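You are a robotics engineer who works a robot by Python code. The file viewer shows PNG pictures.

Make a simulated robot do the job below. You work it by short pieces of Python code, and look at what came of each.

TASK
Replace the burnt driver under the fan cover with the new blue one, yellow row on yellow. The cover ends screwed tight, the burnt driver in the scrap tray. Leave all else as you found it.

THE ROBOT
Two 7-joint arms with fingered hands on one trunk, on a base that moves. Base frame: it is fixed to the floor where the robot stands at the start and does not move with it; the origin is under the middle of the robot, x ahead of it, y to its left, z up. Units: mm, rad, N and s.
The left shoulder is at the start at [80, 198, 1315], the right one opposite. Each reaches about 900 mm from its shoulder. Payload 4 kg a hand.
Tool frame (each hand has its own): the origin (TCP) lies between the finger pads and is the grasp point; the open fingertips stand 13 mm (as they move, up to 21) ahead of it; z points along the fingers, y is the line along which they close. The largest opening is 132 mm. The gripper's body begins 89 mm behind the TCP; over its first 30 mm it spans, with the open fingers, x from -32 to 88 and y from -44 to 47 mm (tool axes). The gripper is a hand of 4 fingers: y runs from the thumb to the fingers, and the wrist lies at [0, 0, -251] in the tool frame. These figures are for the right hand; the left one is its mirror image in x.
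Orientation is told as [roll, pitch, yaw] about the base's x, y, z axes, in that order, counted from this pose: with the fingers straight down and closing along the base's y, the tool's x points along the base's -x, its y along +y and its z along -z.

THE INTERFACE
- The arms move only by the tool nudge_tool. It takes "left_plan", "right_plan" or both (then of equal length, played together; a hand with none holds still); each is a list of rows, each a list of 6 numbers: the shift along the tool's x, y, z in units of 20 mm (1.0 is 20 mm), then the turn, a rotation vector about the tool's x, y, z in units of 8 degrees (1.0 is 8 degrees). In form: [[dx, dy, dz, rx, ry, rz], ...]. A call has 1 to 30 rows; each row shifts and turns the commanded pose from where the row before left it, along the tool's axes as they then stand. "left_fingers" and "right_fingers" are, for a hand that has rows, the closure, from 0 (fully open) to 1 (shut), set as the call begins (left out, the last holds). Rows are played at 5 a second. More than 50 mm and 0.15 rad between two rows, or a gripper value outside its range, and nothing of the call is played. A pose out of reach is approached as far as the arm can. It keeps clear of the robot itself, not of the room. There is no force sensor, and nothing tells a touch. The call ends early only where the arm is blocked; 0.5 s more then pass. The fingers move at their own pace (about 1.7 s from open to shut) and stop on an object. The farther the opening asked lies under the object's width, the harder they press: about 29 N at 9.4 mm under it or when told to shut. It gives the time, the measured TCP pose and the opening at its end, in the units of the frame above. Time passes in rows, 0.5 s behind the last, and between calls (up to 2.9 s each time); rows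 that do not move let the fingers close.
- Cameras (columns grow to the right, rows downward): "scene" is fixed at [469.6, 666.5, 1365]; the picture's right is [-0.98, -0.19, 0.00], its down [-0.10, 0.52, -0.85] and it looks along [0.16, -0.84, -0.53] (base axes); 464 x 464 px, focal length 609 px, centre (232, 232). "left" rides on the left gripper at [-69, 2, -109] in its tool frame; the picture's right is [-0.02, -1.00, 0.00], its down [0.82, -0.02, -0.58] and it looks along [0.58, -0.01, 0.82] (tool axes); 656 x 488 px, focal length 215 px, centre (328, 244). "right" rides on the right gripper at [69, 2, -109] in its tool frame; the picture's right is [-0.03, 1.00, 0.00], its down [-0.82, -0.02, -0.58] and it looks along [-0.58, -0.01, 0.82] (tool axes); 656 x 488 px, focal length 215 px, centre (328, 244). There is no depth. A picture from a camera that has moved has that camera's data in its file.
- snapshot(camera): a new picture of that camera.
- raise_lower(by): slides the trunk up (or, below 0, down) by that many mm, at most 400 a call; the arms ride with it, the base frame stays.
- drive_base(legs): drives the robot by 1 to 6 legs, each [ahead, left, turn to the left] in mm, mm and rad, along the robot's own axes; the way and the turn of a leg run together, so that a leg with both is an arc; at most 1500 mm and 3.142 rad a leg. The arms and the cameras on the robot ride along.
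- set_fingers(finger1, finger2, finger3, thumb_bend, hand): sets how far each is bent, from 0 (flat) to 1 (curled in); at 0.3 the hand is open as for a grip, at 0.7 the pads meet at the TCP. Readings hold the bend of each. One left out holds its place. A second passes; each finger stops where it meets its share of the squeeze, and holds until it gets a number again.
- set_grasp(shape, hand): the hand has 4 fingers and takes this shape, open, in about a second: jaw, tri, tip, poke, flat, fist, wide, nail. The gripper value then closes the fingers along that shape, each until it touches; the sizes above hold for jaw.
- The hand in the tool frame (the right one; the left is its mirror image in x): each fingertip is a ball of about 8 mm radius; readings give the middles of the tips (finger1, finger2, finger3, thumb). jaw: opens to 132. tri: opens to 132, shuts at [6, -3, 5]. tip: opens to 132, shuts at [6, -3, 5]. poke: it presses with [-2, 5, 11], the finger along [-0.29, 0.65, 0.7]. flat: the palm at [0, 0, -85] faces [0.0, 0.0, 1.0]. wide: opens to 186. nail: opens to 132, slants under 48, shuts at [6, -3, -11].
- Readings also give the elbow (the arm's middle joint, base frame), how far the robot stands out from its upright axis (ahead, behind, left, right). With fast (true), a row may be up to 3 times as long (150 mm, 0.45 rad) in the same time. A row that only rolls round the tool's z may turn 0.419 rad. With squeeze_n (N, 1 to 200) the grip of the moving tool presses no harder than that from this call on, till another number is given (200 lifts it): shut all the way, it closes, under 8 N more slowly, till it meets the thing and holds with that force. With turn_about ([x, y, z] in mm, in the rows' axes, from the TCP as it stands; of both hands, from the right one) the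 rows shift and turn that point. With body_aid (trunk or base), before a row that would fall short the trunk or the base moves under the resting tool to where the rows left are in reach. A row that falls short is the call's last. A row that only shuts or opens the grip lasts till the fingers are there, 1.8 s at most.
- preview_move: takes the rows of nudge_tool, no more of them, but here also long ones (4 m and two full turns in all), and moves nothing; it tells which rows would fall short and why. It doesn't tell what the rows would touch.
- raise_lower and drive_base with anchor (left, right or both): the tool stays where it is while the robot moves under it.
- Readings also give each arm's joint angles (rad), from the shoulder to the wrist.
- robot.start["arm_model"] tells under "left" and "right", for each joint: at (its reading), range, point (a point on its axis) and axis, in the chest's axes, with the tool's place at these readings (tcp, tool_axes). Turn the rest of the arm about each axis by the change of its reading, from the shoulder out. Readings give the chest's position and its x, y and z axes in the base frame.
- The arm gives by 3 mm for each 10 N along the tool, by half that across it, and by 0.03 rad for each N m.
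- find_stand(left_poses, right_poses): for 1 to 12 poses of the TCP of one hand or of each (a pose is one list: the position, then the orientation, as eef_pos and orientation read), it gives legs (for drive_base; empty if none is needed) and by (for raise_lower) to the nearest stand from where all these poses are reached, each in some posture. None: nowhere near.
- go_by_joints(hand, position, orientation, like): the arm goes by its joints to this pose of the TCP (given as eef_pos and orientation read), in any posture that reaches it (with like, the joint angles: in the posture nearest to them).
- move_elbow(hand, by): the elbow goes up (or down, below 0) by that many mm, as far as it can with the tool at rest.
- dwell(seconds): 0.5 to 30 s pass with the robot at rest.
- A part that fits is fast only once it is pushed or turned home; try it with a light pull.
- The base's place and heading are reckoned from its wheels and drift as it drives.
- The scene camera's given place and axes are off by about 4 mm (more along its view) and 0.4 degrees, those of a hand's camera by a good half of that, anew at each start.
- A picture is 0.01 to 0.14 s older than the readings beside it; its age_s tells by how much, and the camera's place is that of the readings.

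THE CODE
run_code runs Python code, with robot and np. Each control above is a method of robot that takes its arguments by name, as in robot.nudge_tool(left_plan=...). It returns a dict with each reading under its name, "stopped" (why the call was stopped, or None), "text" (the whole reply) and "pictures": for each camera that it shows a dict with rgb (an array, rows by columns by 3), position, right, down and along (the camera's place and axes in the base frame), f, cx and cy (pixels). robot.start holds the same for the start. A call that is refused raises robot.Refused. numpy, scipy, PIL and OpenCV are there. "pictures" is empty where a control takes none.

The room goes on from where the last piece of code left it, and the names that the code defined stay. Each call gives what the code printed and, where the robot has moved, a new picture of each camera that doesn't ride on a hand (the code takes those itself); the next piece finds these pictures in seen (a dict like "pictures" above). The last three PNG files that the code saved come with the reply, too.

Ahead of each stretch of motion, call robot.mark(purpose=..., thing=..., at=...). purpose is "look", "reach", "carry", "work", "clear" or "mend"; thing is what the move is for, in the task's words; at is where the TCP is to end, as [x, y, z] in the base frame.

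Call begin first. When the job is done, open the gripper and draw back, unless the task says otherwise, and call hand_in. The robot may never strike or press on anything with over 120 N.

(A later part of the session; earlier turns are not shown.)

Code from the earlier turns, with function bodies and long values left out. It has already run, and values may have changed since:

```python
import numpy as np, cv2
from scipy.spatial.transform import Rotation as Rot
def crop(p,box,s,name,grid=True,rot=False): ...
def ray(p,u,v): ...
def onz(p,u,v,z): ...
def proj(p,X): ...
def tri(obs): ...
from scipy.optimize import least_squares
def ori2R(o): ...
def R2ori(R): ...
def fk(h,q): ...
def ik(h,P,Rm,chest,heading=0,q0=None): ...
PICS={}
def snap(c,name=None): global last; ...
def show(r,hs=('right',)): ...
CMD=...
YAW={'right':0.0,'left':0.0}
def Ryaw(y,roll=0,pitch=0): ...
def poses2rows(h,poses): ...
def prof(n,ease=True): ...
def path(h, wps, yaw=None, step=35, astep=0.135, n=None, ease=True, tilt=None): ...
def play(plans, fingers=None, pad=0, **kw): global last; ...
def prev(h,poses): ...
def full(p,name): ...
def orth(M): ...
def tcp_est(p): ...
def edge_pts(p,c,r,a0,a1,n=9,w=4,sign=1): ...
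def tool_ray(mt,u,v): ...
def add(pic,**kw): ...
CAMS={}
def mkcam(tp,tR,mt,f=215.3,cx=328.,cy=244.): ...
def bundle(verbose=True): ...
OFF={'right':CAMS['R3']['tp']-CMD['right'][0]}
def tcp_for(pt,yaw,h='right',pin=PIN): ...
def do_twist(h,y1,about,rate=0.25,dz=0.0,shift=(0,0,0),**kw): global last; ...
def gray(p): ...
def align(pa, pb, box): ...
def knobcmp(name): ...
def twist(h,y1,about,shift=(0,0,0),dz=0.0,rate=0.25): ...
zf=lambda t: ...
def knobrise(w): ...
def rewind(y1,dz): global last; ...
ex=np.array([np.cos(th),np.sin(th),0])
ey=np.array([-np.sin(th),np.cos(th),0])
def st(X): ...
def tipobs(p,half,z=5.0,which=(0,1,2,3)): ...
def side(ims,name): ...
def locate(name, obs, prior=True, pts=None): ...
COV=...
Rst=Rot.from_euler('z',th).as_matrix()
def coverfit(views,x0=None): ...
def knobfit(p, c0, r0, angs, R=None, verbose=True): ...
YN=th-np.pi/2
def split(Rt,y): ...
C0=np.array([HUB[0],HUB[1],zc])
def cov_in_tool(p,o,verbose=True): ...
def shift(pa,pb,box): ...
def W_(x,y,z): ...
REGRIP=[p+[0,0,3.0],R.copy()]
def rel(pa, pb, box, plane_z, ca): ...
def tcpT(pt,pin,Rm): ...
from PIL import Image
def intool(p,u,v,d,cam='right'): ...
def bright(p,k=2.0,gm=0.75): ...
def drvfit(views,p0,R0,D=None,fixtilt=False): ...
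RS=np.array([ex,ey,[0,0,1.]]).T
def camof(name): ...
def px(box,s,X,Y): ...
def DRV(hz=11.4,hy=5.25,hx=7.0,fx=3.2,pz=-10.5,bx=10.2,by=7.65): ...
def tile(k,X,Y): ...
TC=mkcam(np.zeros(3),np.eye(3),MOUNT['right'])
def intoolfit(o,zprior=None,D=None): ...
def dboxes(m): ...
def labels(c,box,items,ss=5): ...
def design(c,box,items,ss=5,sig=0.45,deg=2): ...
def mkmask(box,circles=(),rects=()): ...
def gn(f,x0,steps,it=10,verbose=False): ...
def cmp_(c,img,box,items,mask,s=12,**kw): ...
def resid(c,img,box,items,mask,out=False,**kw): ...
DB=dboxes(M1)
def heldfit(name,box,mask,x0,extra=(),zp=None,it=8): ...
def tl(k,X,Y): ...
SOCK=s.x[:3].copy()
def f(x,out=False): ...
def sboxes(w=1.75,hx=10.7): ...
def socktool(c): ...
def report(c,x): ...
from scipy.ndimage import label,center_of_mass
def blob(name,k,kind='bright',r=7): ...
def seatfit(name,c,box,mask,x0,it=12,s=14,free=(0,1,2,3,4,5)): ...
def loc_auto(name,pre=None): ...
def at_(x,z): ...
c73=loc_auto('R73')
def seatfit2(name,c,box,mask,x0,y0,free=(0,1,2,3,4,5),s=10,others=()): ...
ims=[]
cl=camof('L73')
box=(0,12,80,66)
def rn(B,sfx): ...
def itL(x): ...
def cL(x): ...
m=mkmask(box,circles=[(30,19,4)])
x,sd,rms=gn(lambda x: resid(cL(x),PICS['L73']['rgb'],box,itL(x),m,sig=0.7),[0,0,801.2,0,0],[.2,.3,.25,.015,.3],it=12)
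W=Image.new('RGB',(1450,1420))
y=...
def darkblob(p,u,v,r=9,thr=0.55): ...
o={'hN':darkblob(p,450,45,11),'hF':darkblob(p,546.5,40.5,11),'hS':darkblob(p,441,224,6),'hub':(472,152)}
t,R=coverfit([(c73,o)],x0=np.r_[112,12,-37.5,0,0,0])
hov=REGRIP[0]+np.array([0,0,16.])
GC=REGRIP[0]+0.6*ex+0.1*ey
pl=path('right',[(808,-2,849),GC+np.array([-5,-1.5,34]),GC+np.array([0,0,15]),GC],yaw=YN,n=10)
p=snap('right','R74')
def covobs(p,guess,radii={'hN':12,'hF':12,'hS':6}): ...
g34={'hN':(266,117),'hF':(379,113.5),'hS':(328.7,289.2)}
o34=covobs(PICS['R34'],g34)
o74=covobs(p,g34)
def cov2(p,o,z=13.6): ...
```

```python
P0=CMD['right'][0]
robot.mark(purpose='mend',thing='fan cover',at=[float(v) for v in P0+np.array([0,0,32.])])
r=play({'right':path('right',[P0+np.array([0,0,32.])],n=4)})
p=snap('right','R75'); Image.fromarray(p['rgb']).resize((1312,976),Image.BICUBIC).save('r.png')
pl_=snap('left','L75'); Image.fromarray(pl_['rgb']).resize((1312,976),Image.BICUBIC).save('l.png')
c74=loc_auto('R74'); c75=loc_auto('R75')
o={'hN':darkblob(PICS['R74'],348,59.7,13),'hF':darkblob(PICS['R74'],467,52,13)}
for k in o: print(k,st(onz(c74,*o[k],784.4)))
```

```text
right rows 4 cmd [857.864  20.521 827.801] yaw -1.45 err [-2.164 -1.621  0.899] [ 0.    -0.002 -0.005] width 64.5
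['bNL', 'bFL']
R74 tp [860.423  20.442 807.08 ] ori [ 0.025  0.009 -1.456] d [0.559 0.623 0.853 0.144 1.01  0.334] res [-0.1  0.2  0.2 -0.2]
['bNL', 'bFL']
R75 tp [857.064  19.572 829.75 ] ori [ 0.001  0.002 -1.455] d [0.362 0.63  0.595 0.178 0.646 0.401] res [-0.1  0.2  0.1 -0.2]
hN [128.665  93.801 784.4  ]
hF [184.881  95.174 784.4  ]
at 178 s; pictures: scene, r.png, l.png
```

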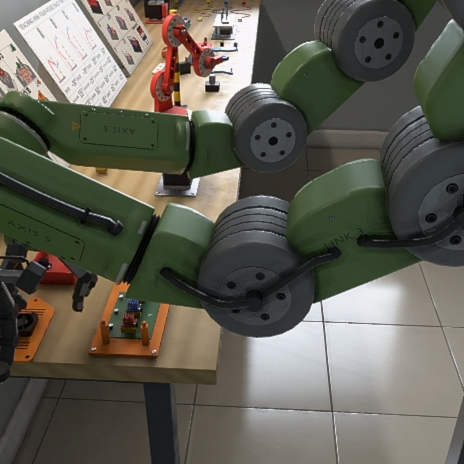

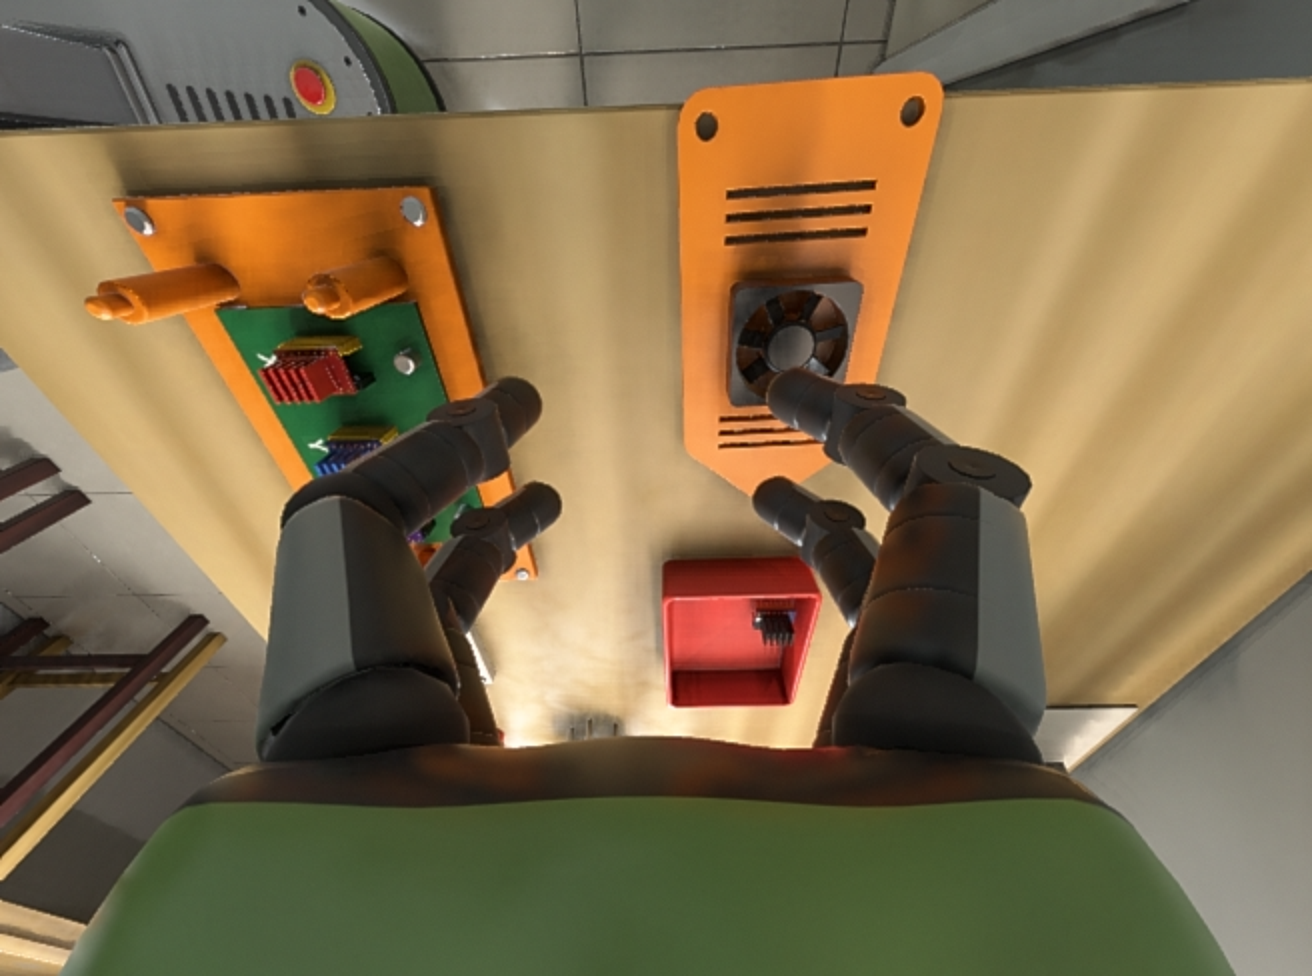

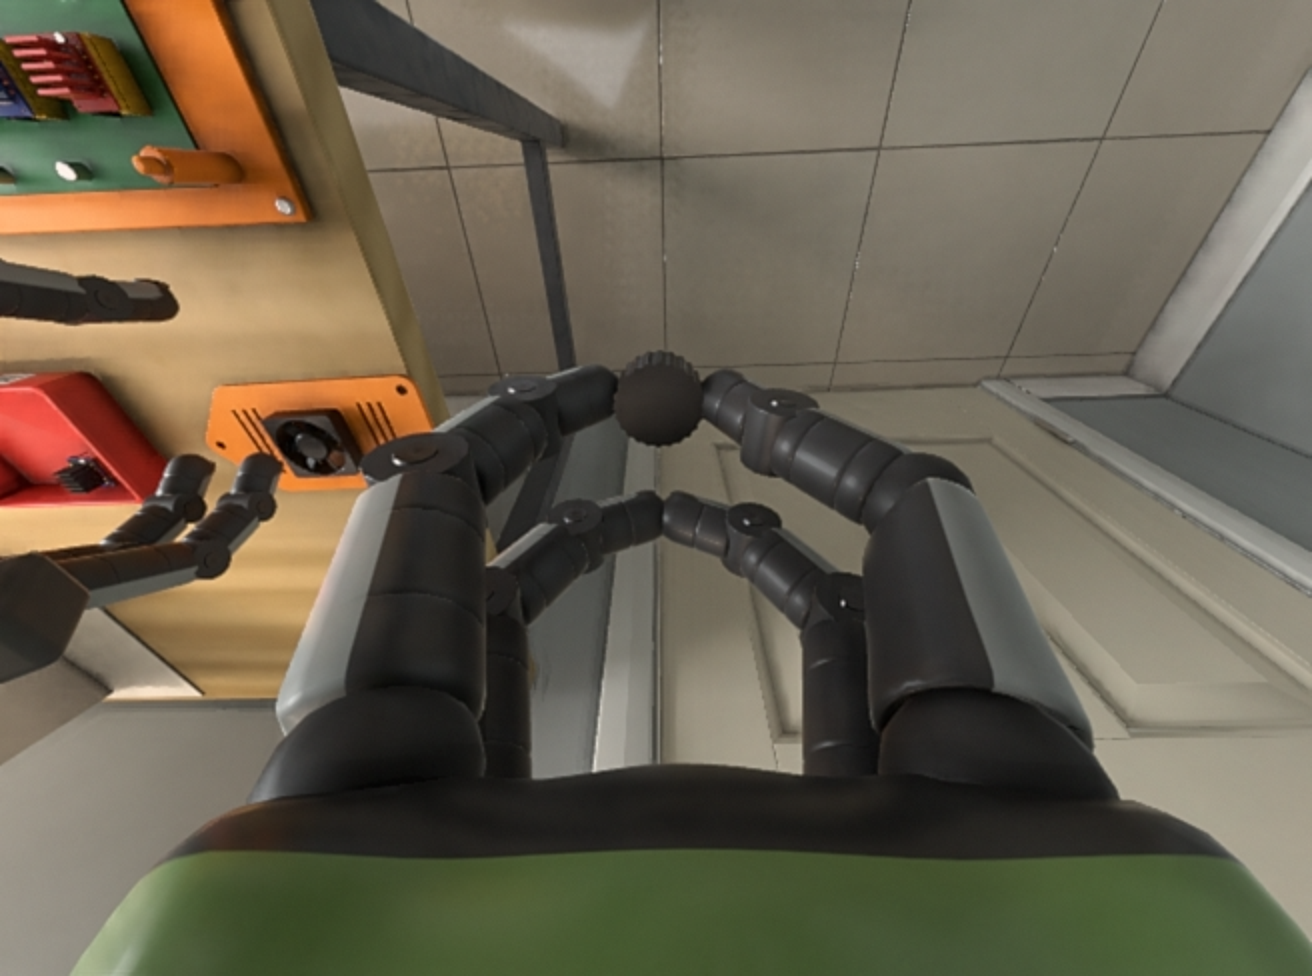

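```python
p=PICS['R75']
o={'hN':darkblob(p,353.3,63.2,11),'hF':darkblob(p,456.2,55.5,11)}
A_,B_=[st(onz(c75,*o[k],784.5)) for k in ('hN','hF')]; print(A_,B_,np.linalg.norm(A_-B_))
yc=np.arctan2(B_[1]-A_[1],B_[0]-A_[0]); ctr=(A_+B_)/2-60.1*np.array([-np.sin(yc),np.cos(yc),0]); print(yc,ctr, st(onz(c75,395.3,173.3,794.8)))
OFF['right']=np.array([-0.5,-0.6,2.3]); YC=YN+yc
GC=W_(ctr[0],ctr[1],784.5)-Ryaw(YC)@np.array([-0.27,-0.3,13.6])-OFF['right']; print(GC)
P0=CMD['right'][0]
pl=path('right',[GC+np.array([-9,-5,30]),GC+np.array([0,0,14.])],yaw=YC,step=20); print(len(pl[0])); prev('right',pl[0])
robot.mark(purpose='reach',thing='fan cover',at=[float(v) for v in GC])
r=play({'right':pl})
p=snap('right','R76'); Image.fromarray(p['rgb']).resize((1312,976),Image.BICUBIC).save('r.png')
```

```text
[129.065  93.821 784.5  ] [185.31  95.29 784.5 ] 56.26475510841372
0.026100975358553668 [158.756  34.476 784.5  ] [158.339  35.38  794.8  ]
[901.154  48.207 795.8  ]
4
every row is in reach
right fingertips at the last pose, as now bent (base frame): [[937.0, 71.0, 806.0], [943.0, 35.0, 807.0], [863.0, 24.0, 807.0], [858.0, 59.0, 807.0]]
right rows 4 cmd [901.154  48.207 809.8  ] yaw -1.424 err [-0.354 -1.407  0.7  ] [ 0.     0.004 -0.003] width 64.5
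at 179 s; pictures: scene, r.png
```

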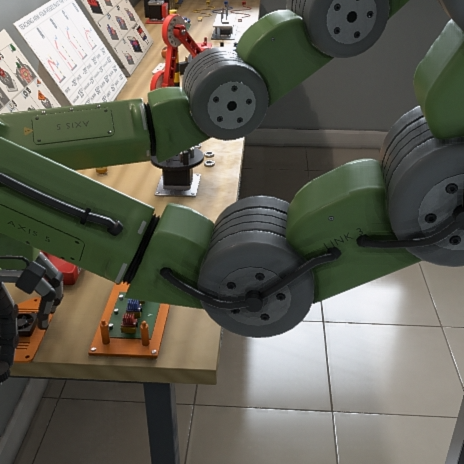

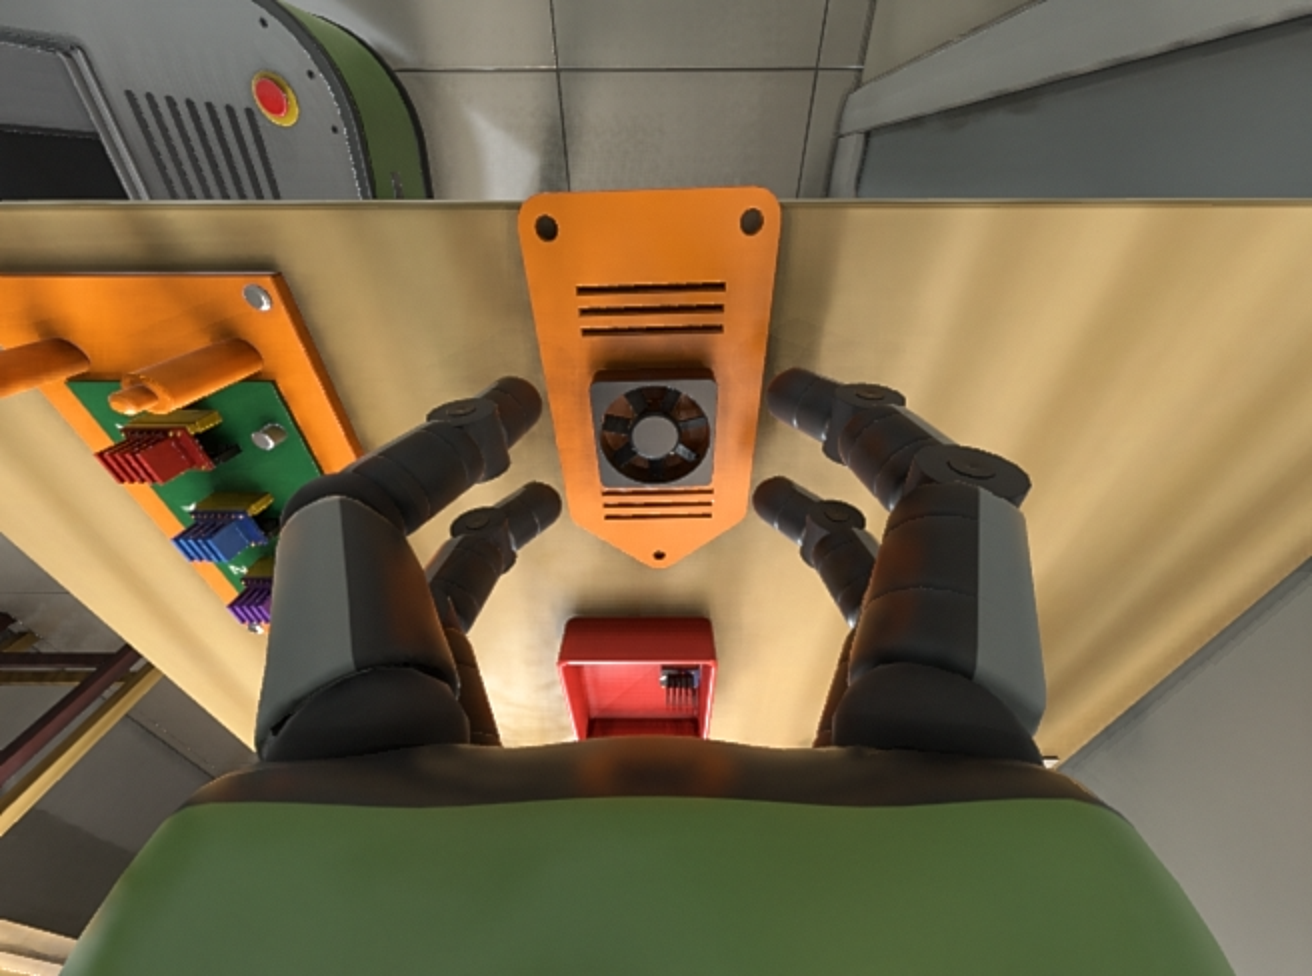

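```python
def covtool(p,guess):
    o=covobs(p,guess); 
    def f(x):
        c,s_=np.cos(x[3]),np.sin(x[3]); res=[]
        for k,uv in o.items():
            a=COV[k]; X=np.array([x[0]+c*a[1]+s_*a[0],x[1]+c*a[0]-s_*a[1],x[2]]); res.append(proj(TC,X)-uv)
        return np.concatenate(res)
    s=least_squares(f,[0,0,14,0]); print('cover in tool x,y,z,yaw',s.x,'res',np.round(s.fun,1)); return s.x
covtool(PICS['R34'],g34)
x=covtool(PICS['R76'],{'hN':(273,114),'hF':(376,111),'hS':(329.3,277.3)})
Rc=CMD['right'][1]; GC2=GC+Rc@np.array([0.5*(x[0]+0.3),x[1]+0.5,0]); print(GC2)
r=play({'right':path('right',[GC2],n=3)})
p=snap('right','R77'); Image.fromarray(p['rgb']).resize((1312,976),Image.BICUBIC).save('r.png'); x=covtool(p,g34); print(p['tips'])
```

```text
cover in tool x,y,z,yaw [-0.657 -1.025 14.427  0.003] res [-0.1  0.1  0.2  0.  -0.  -0.2]
cover in tool x,y,z,yaw [-0.228 -0.339 27.507  0.001] res [-0.3  0.2  0.3  0.  -0.  -0.3]
[901.308  48.266 795.8  ]
right rows 3 cmd [901.308  48.266 795.8  ] yaw -1.424 err [-0.708 -1.266  2.7  ] [ 0.003  0.002 -0.003] width 64.5
cover in tool x,y,z,yaw [-0.62  -0.756 14.505 -0.   ] res [-0.2  0.1  0.2 -0.  -0.1 -0.2]
[[ 17.7  40.8   6.9]
 [-18.   40.5   5.5]
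 [-18.1 -40.1   4.6]
 [ 18.8 -40.4   4.9]]
at 180 s; pictures: scene, r.png
```

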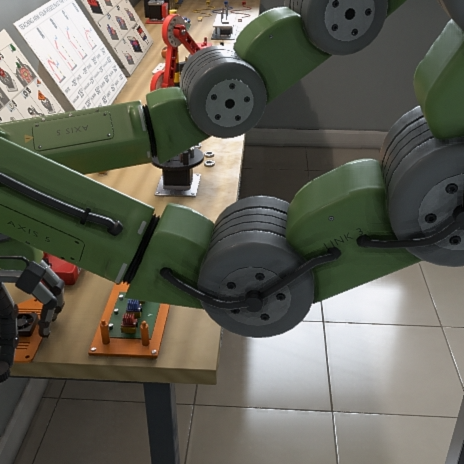

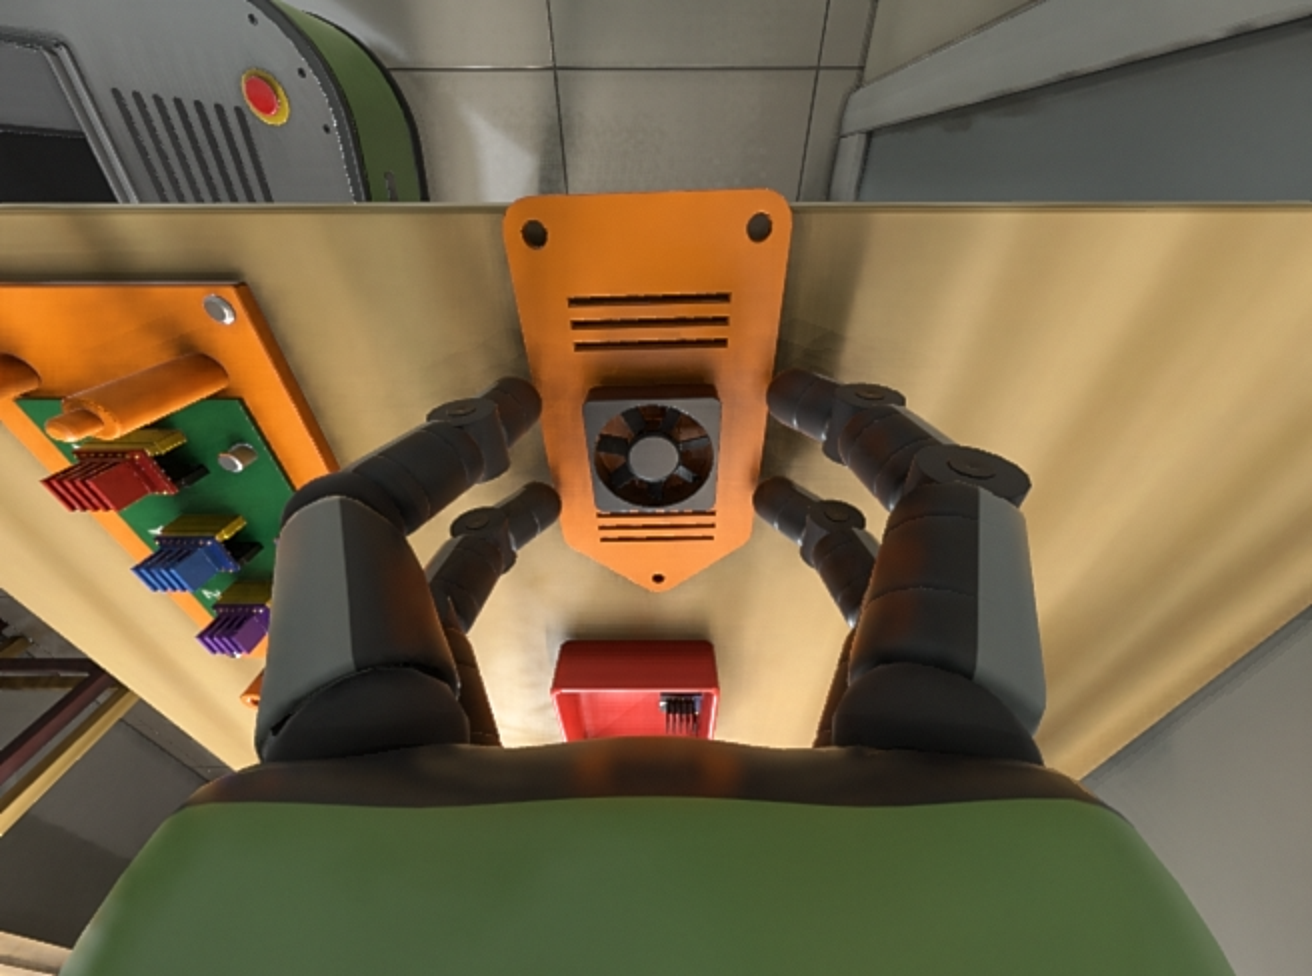

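```python
r=play({'right':([(CMD['right'][0],CMD['right'][1])],YAW['right'])},fingers={'right':0.765},squeeze_n=22)
p=snap('right','R78'); Image.fromarray(p['rgb']).resize((1312,976),Image.BICUBIC).save('r.png'); x=covtool(p,g34); print(p['tips'])
for k in ['R30','R31','R32','R33','R34']: print(k,PICS[k]['tcp'],PICS[k]['tips'].tolist())
```

```text
right rows 1 cmd [901.308  48.266 795.8  ] yaw -1.424 err [-0.908 -1.566  2.7  ] [ 0.001  0.002 -0.003] width 47.8
cover in tool x,y,z,yaw [-0.04  -2.121 14.51   0.014] res [-0.3  0.1  0.3  0.1 -0.  -0.3]
[[ 18.5  32.    6.2]
 [-18.5  33.7   5. ]
 [-18.1 -36.7   6.7]
 [ 19.  -26.3   3.8]]
R30 [752.5  -4.9 838.3] [[17.8, 36.9, 4.7], [-17.8, 37.3, 5.5], [-18.1, -36.8, 5.1], [17.6, -36.8, 4.6]]
R31 [752.8  -6.1 840.8] [[17.7, 35.4, 5.6], [-17.8, 35.4, 5.9], [-19.0, -37.6, 6.4], [18.7, -34.0, 6.5]]
R32 [752.6  -6.4 838.5] [[17.7, 35.4, 5.6], [-17.8, 35.4, 5.9], [-18.0, -36.5, 5.4], [18.7, -34.0, 6.5]]
R33 [749.5  -5.  848.1] [[17.7, 35.4, 5.6], [-17.8, 35.4, 5.9], [-18.0, -36.5, 5.4], [18.7, -34.0, 6.5]]
R34 [856.1  19.8 797.8] [[17.7, 35.4, 5.6], [-17.8, 35.4, 5.9], [-18.0, -36.5, 5.4], [18.8, -34.3, 5.3]]
at 181 s; pictures: scene, r.png
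```

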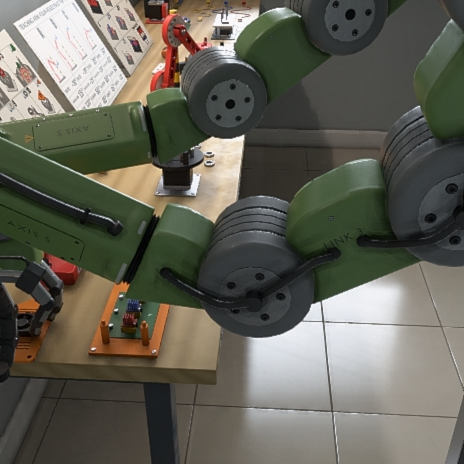

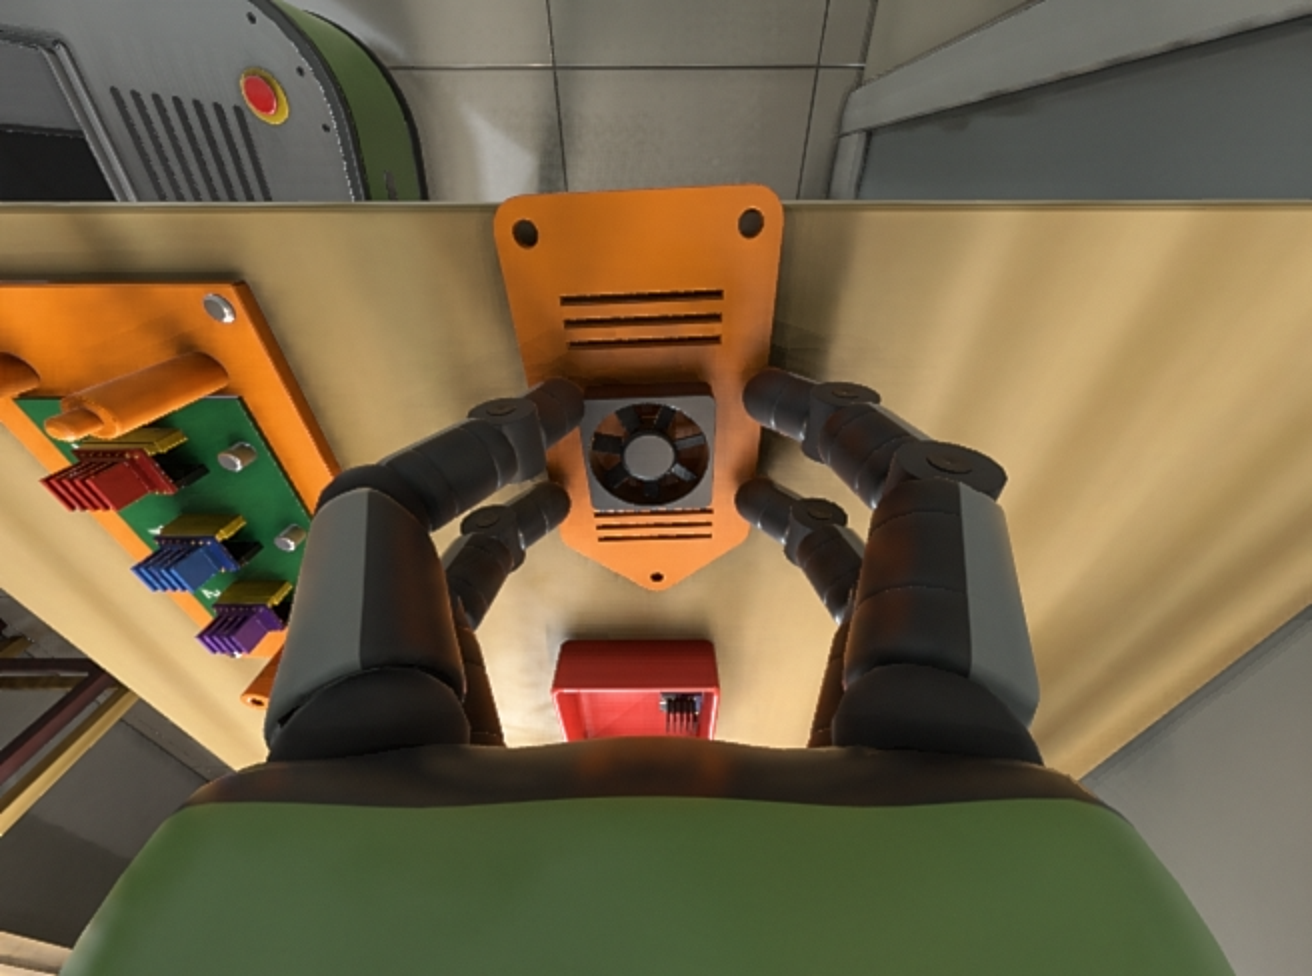

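```python
P0,Rc=CMD['right']; YC=YC+0.012
G3=P0+Rc@np.array([0.3,-1.4,1.4])
robot.mark(purpose='mend',thing='fan cover',at=[float(v) for v in G3])
r=play({'right':([(P0,Rc),(P0*0.5+G3*0.5,Ryaw(YC-0.006)),(G3,Ryaw(YC))],YC)},fingers={'right':0.5})
p=snap('right','R79'); x=covtool(p,{'hN':(265,117),'hF':(378,113),'hS':(328.7,289.8)}); print(p['tips'])
r=play({'right':([(CMD['right'][0],CMD['right'][1])],YAW['right'])},fingers={'right':0.765},squeeze_n=22)
p=snap('right','R80'); Image.fromarray(p['rgb']).resize((1312,976),Image.BICUBIC).save('r.png'); x=covtool(p,{'hN':(265,117),'hF':(378,113),'hS':(328.7,289.8)}); print(p['tips'])
```

```text
right rows 3 cmd [899.879  48.358 794.4  ] yaw -1.412 err [-0.079 -0.758  2.1  ] [ 0.001  0.004 -0.005] width 66.4
cover in tool x,y,z,yaw [ 0.088 -0.819 13.931  0.006] res [-0.2  0.1  0.3  0.1 -0.  -0.3]
[[ 18.1  42.6   5.5]
 [-18.2  40.9   4.8]
 [-17.5 -41.5   5.8]
 [ 18.5 -40.9   5.2]]
right rows 1 cmd [899.879  48.358 794.4  ] yaw -1.412 err [ 0.121 -0.458  2.8  ] [ 0.002  0.002 -0.005] width 48.1
cover in tool x,y,z,yaw [ 0.412 -2.081 14.654  0.02 ] res [-0.2  0.2  0.3 -0.1 -0.1 -0.2]
[[ 17.8  33.4   6.2]
 [-17.8  34.6   5.8]
 [-18.4 -37.6   6.5]
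 [ 17.7 -27.5   3.9]]
at 185 s; pictures: scene, r.png
```

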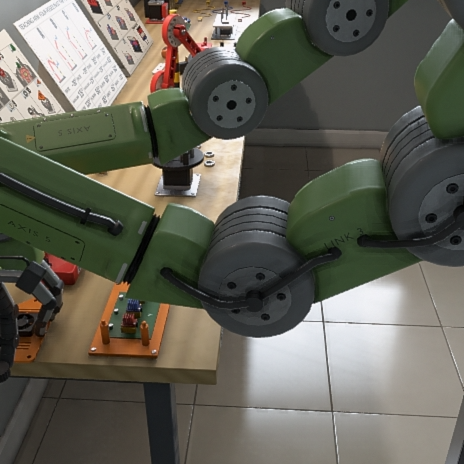

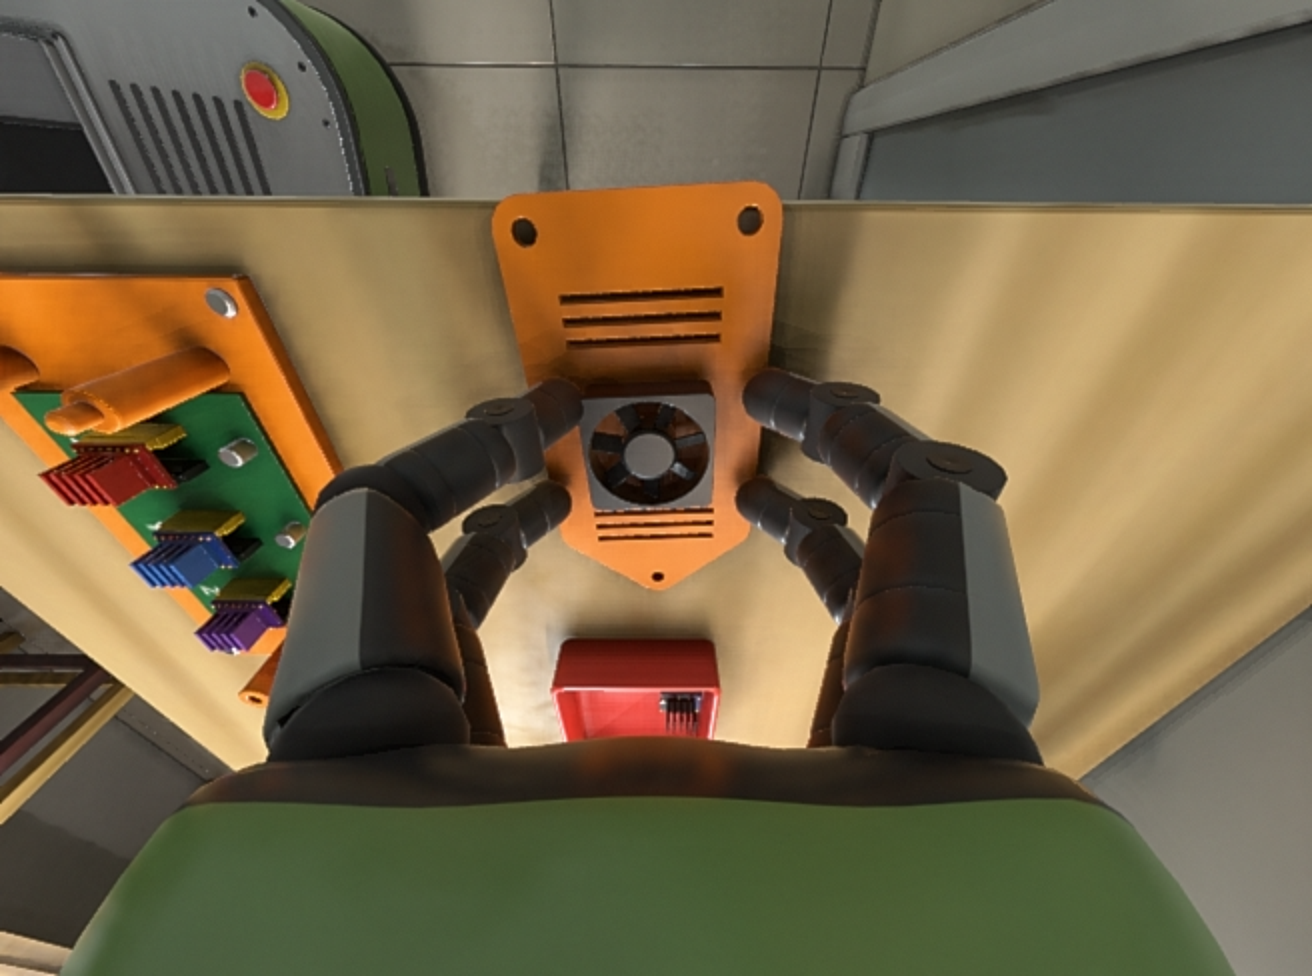

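```python
P0,Rc=CMD['right']
robot.mark(purpose='carry',thing='fan cover',at=[float(v) for v in W_(0,0,833)])
r=play({'right':path('right',[P0+np.array([0,0,14.])],n=3)})
p=snap('right','R81'); Image.fromarray(p['rgb']).resize((1312,976),Image.BICUBIC).save('r.png'); x=covtool(p,{'hN':(262,116),'hF':(375,110.5),'hS':(328.7,288.5)}); print(p['tips'])
pl_=snap('left','L81'); crop(pl_,(60,150,260,280),6,'l.png')
```

```text
right rows 3 cmd [899.879  48.358 808.4  ] yaw -1.412 err [-1.079 -2.058  4.1  ] [ 0.002  0.002 -0.005] width 47.8
cover in tool x,y,z,yaw [ 0.37  -2.166 14.442  0.019] res [-0.2  0.1  0.2  0.1  0.  -0.2]
[[ 17.8  33.4   6.2]
 [-17.8  34.6   5.8]
 [-18.4 -37.6   6.5]
 [ 17.8 -27.3   4.2]]
at 186 s; pictures: scene, r.png, l.png
```

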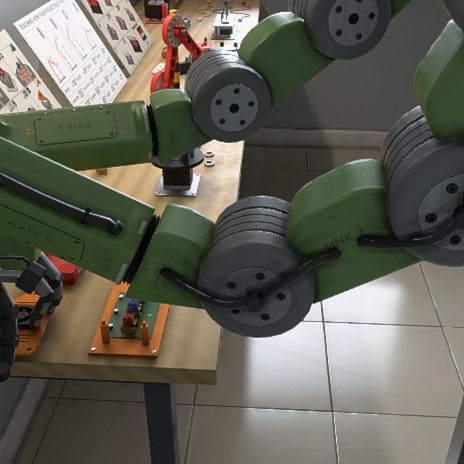

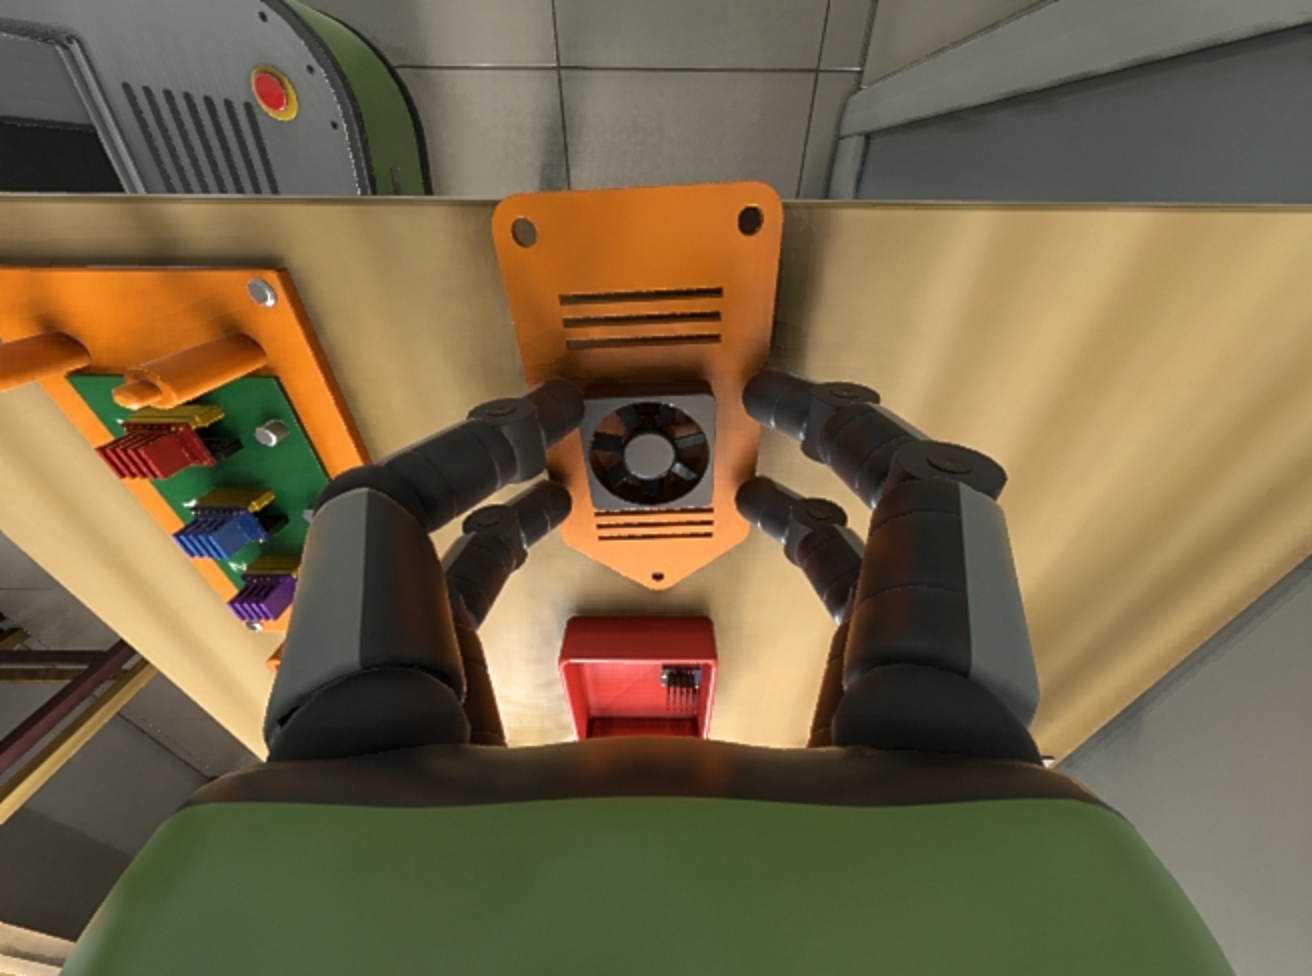

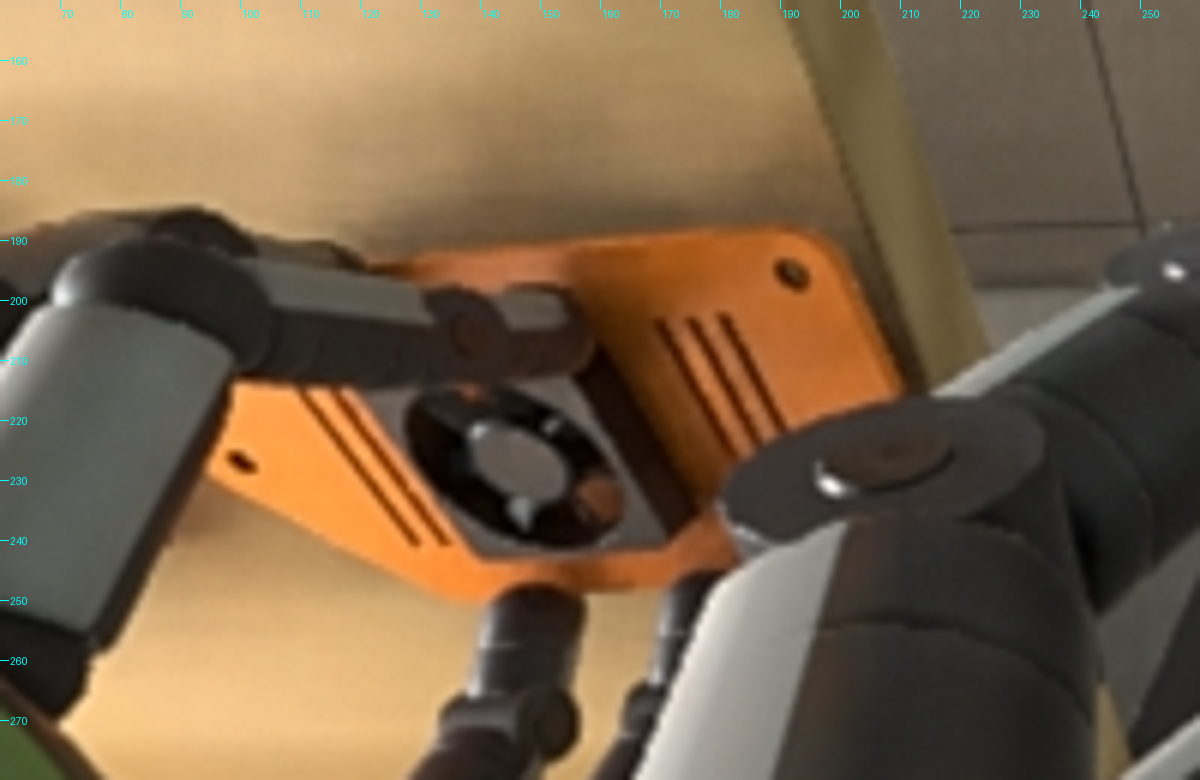

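```python
post=np.array([754.7,-69.55,817.7]); pN=W_(-28.2,60.1,817.7); pF=W_(28.2,60.1,817.7)
W=Image.new('RGB',(1600,1200)); TL={}
items=[('R73',post),('R58',post),('R59',post),('R70',post),('R73',pN),('R63',pN),('R75',pN),('R62',pN),('R73',pF),('R63',pF),('R75',pF),('R62',pF)]
from PIL import ImageDraw
for i,(k,X) in enumerate(items):
    c=CAMS[k]; u,v=proj(c,X); box=(int(u)-20,int(v)-20,int(u)+20,int(v)+20)
    im=crop(PICS[k],box,10,'a.png',grid=False); d=ImageDraw.Draw(im)
    for rad,z,col in ([(2.2,0,(0,255,255)),(5,0,(0,255,0))] if i<4 else [(5,0,(0,255,0)),(2.5,0,(0,255,255)),(2.5,4.5,(255,0,255))]):
        for a in np.linspace(0,2*np.pi,24,endpoint=False):
            q=(proj(c,X+np.array([rad*np.cos(a),rad*np.sin(a),z]))-box[:2])*10; d.ellipse([q[0]-1.5,q[1]-1.5,q[0]+1.5,q[1]+1.5],fill=col)
    W.paste(im,((i%4)*400,(i//4)*400))
W.save('a.png'); print(st(post),st(C0),np.round(Rst-RS,4))
```

```text
[  0.021 -63.929 817.7  ] [ -0.077   0.32  821.59 ] [[-0.  0.  0.]
 [ 0. -0.  0.]
 [ 0.  0.  0.]]
at 186 s; pictures: a.png
```

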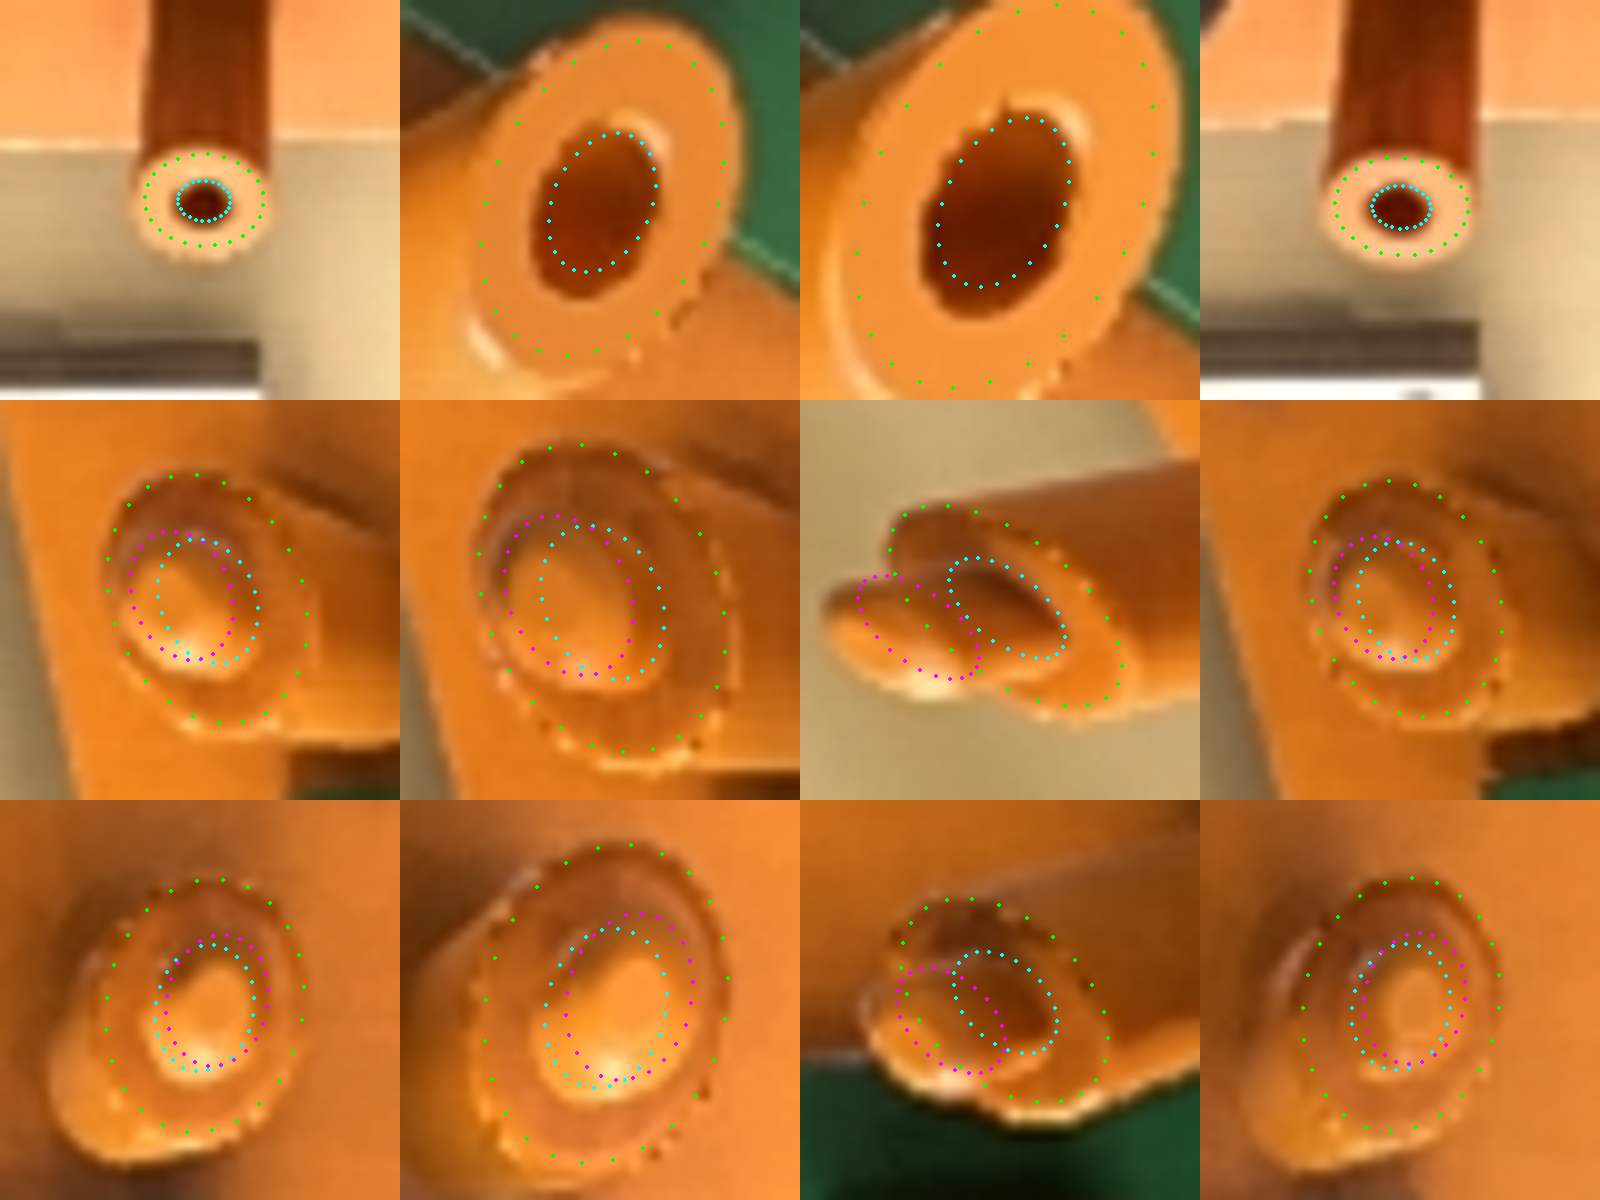

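```python
CT=np.array([0.56,-2.16,14.0]); YP=YN-0.019+0.005
OFF['right']=np.array([-1.1,-0.5,2.3])
TP=W_(0,-0.05,821.6)-Ryaw(YN-0.019)@CT-OFF['right']; print(TP)
P0=CMD['right'][0]
pl=path('right',[P0+np.array([-12,-4,30]),(825,20,860),TP+np.array([10,3,25]),TP+np.array([0,0,11.5])],yaw=YP,step=24); print(len(pl[0])); prev('right',pl[0])
for P,_ in pl[0]: print(st(P))
robot.mark(purpose='carry',thing='fan cover',at=[float(v) for v in TP])
r=play({'right':pl})
p=snap('right','R82'); Image.fromarray(p['rgb']).resize((1312,976),Image.BICUBIC).save('r.png')
W=Image.new('RGB',(1500,500))
for i,(u,v) in enumerate([(262,116),(375,110),(329,288)]): W.paste(crop(p,(u-25,v-25,u+25,v+25),10,'a.png'),(i*500,0))
W.save('a.png')
```

```text
[750.274  -5.977 833.3  ]
10
every row is in reach
right fingertips at the last pose, as now bent (base frame): [[780.0, 15.0, 841.0], [785.0, -21.0, 841.0], [714.0, -29.0, 841.0], [721.0, 8.0, 843.0]]
[155.003  34.993 821.549]
[146.503  33.183 837.872]
[131.228  29.473 847.926]
[109.853  23.89  855.707]
[ 87.1    18.058 859.743]
[ 65.431  12.883 859.943]
[ 42.452   7.581 859.599]
[ 21.543   3.046 858.834]
[  8.808   0.62  854.562]
[  3.301  -0.287 844.8  ]
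right rows 10 cmd [750.274  -5.977 844.8  ] yaw -1.464 err [ 0.626 -1.423  2.1  ] [ 0.    -0.001 -0.   ] width 47.9
at 189 s; pictures: scene, r.png, a.png
```

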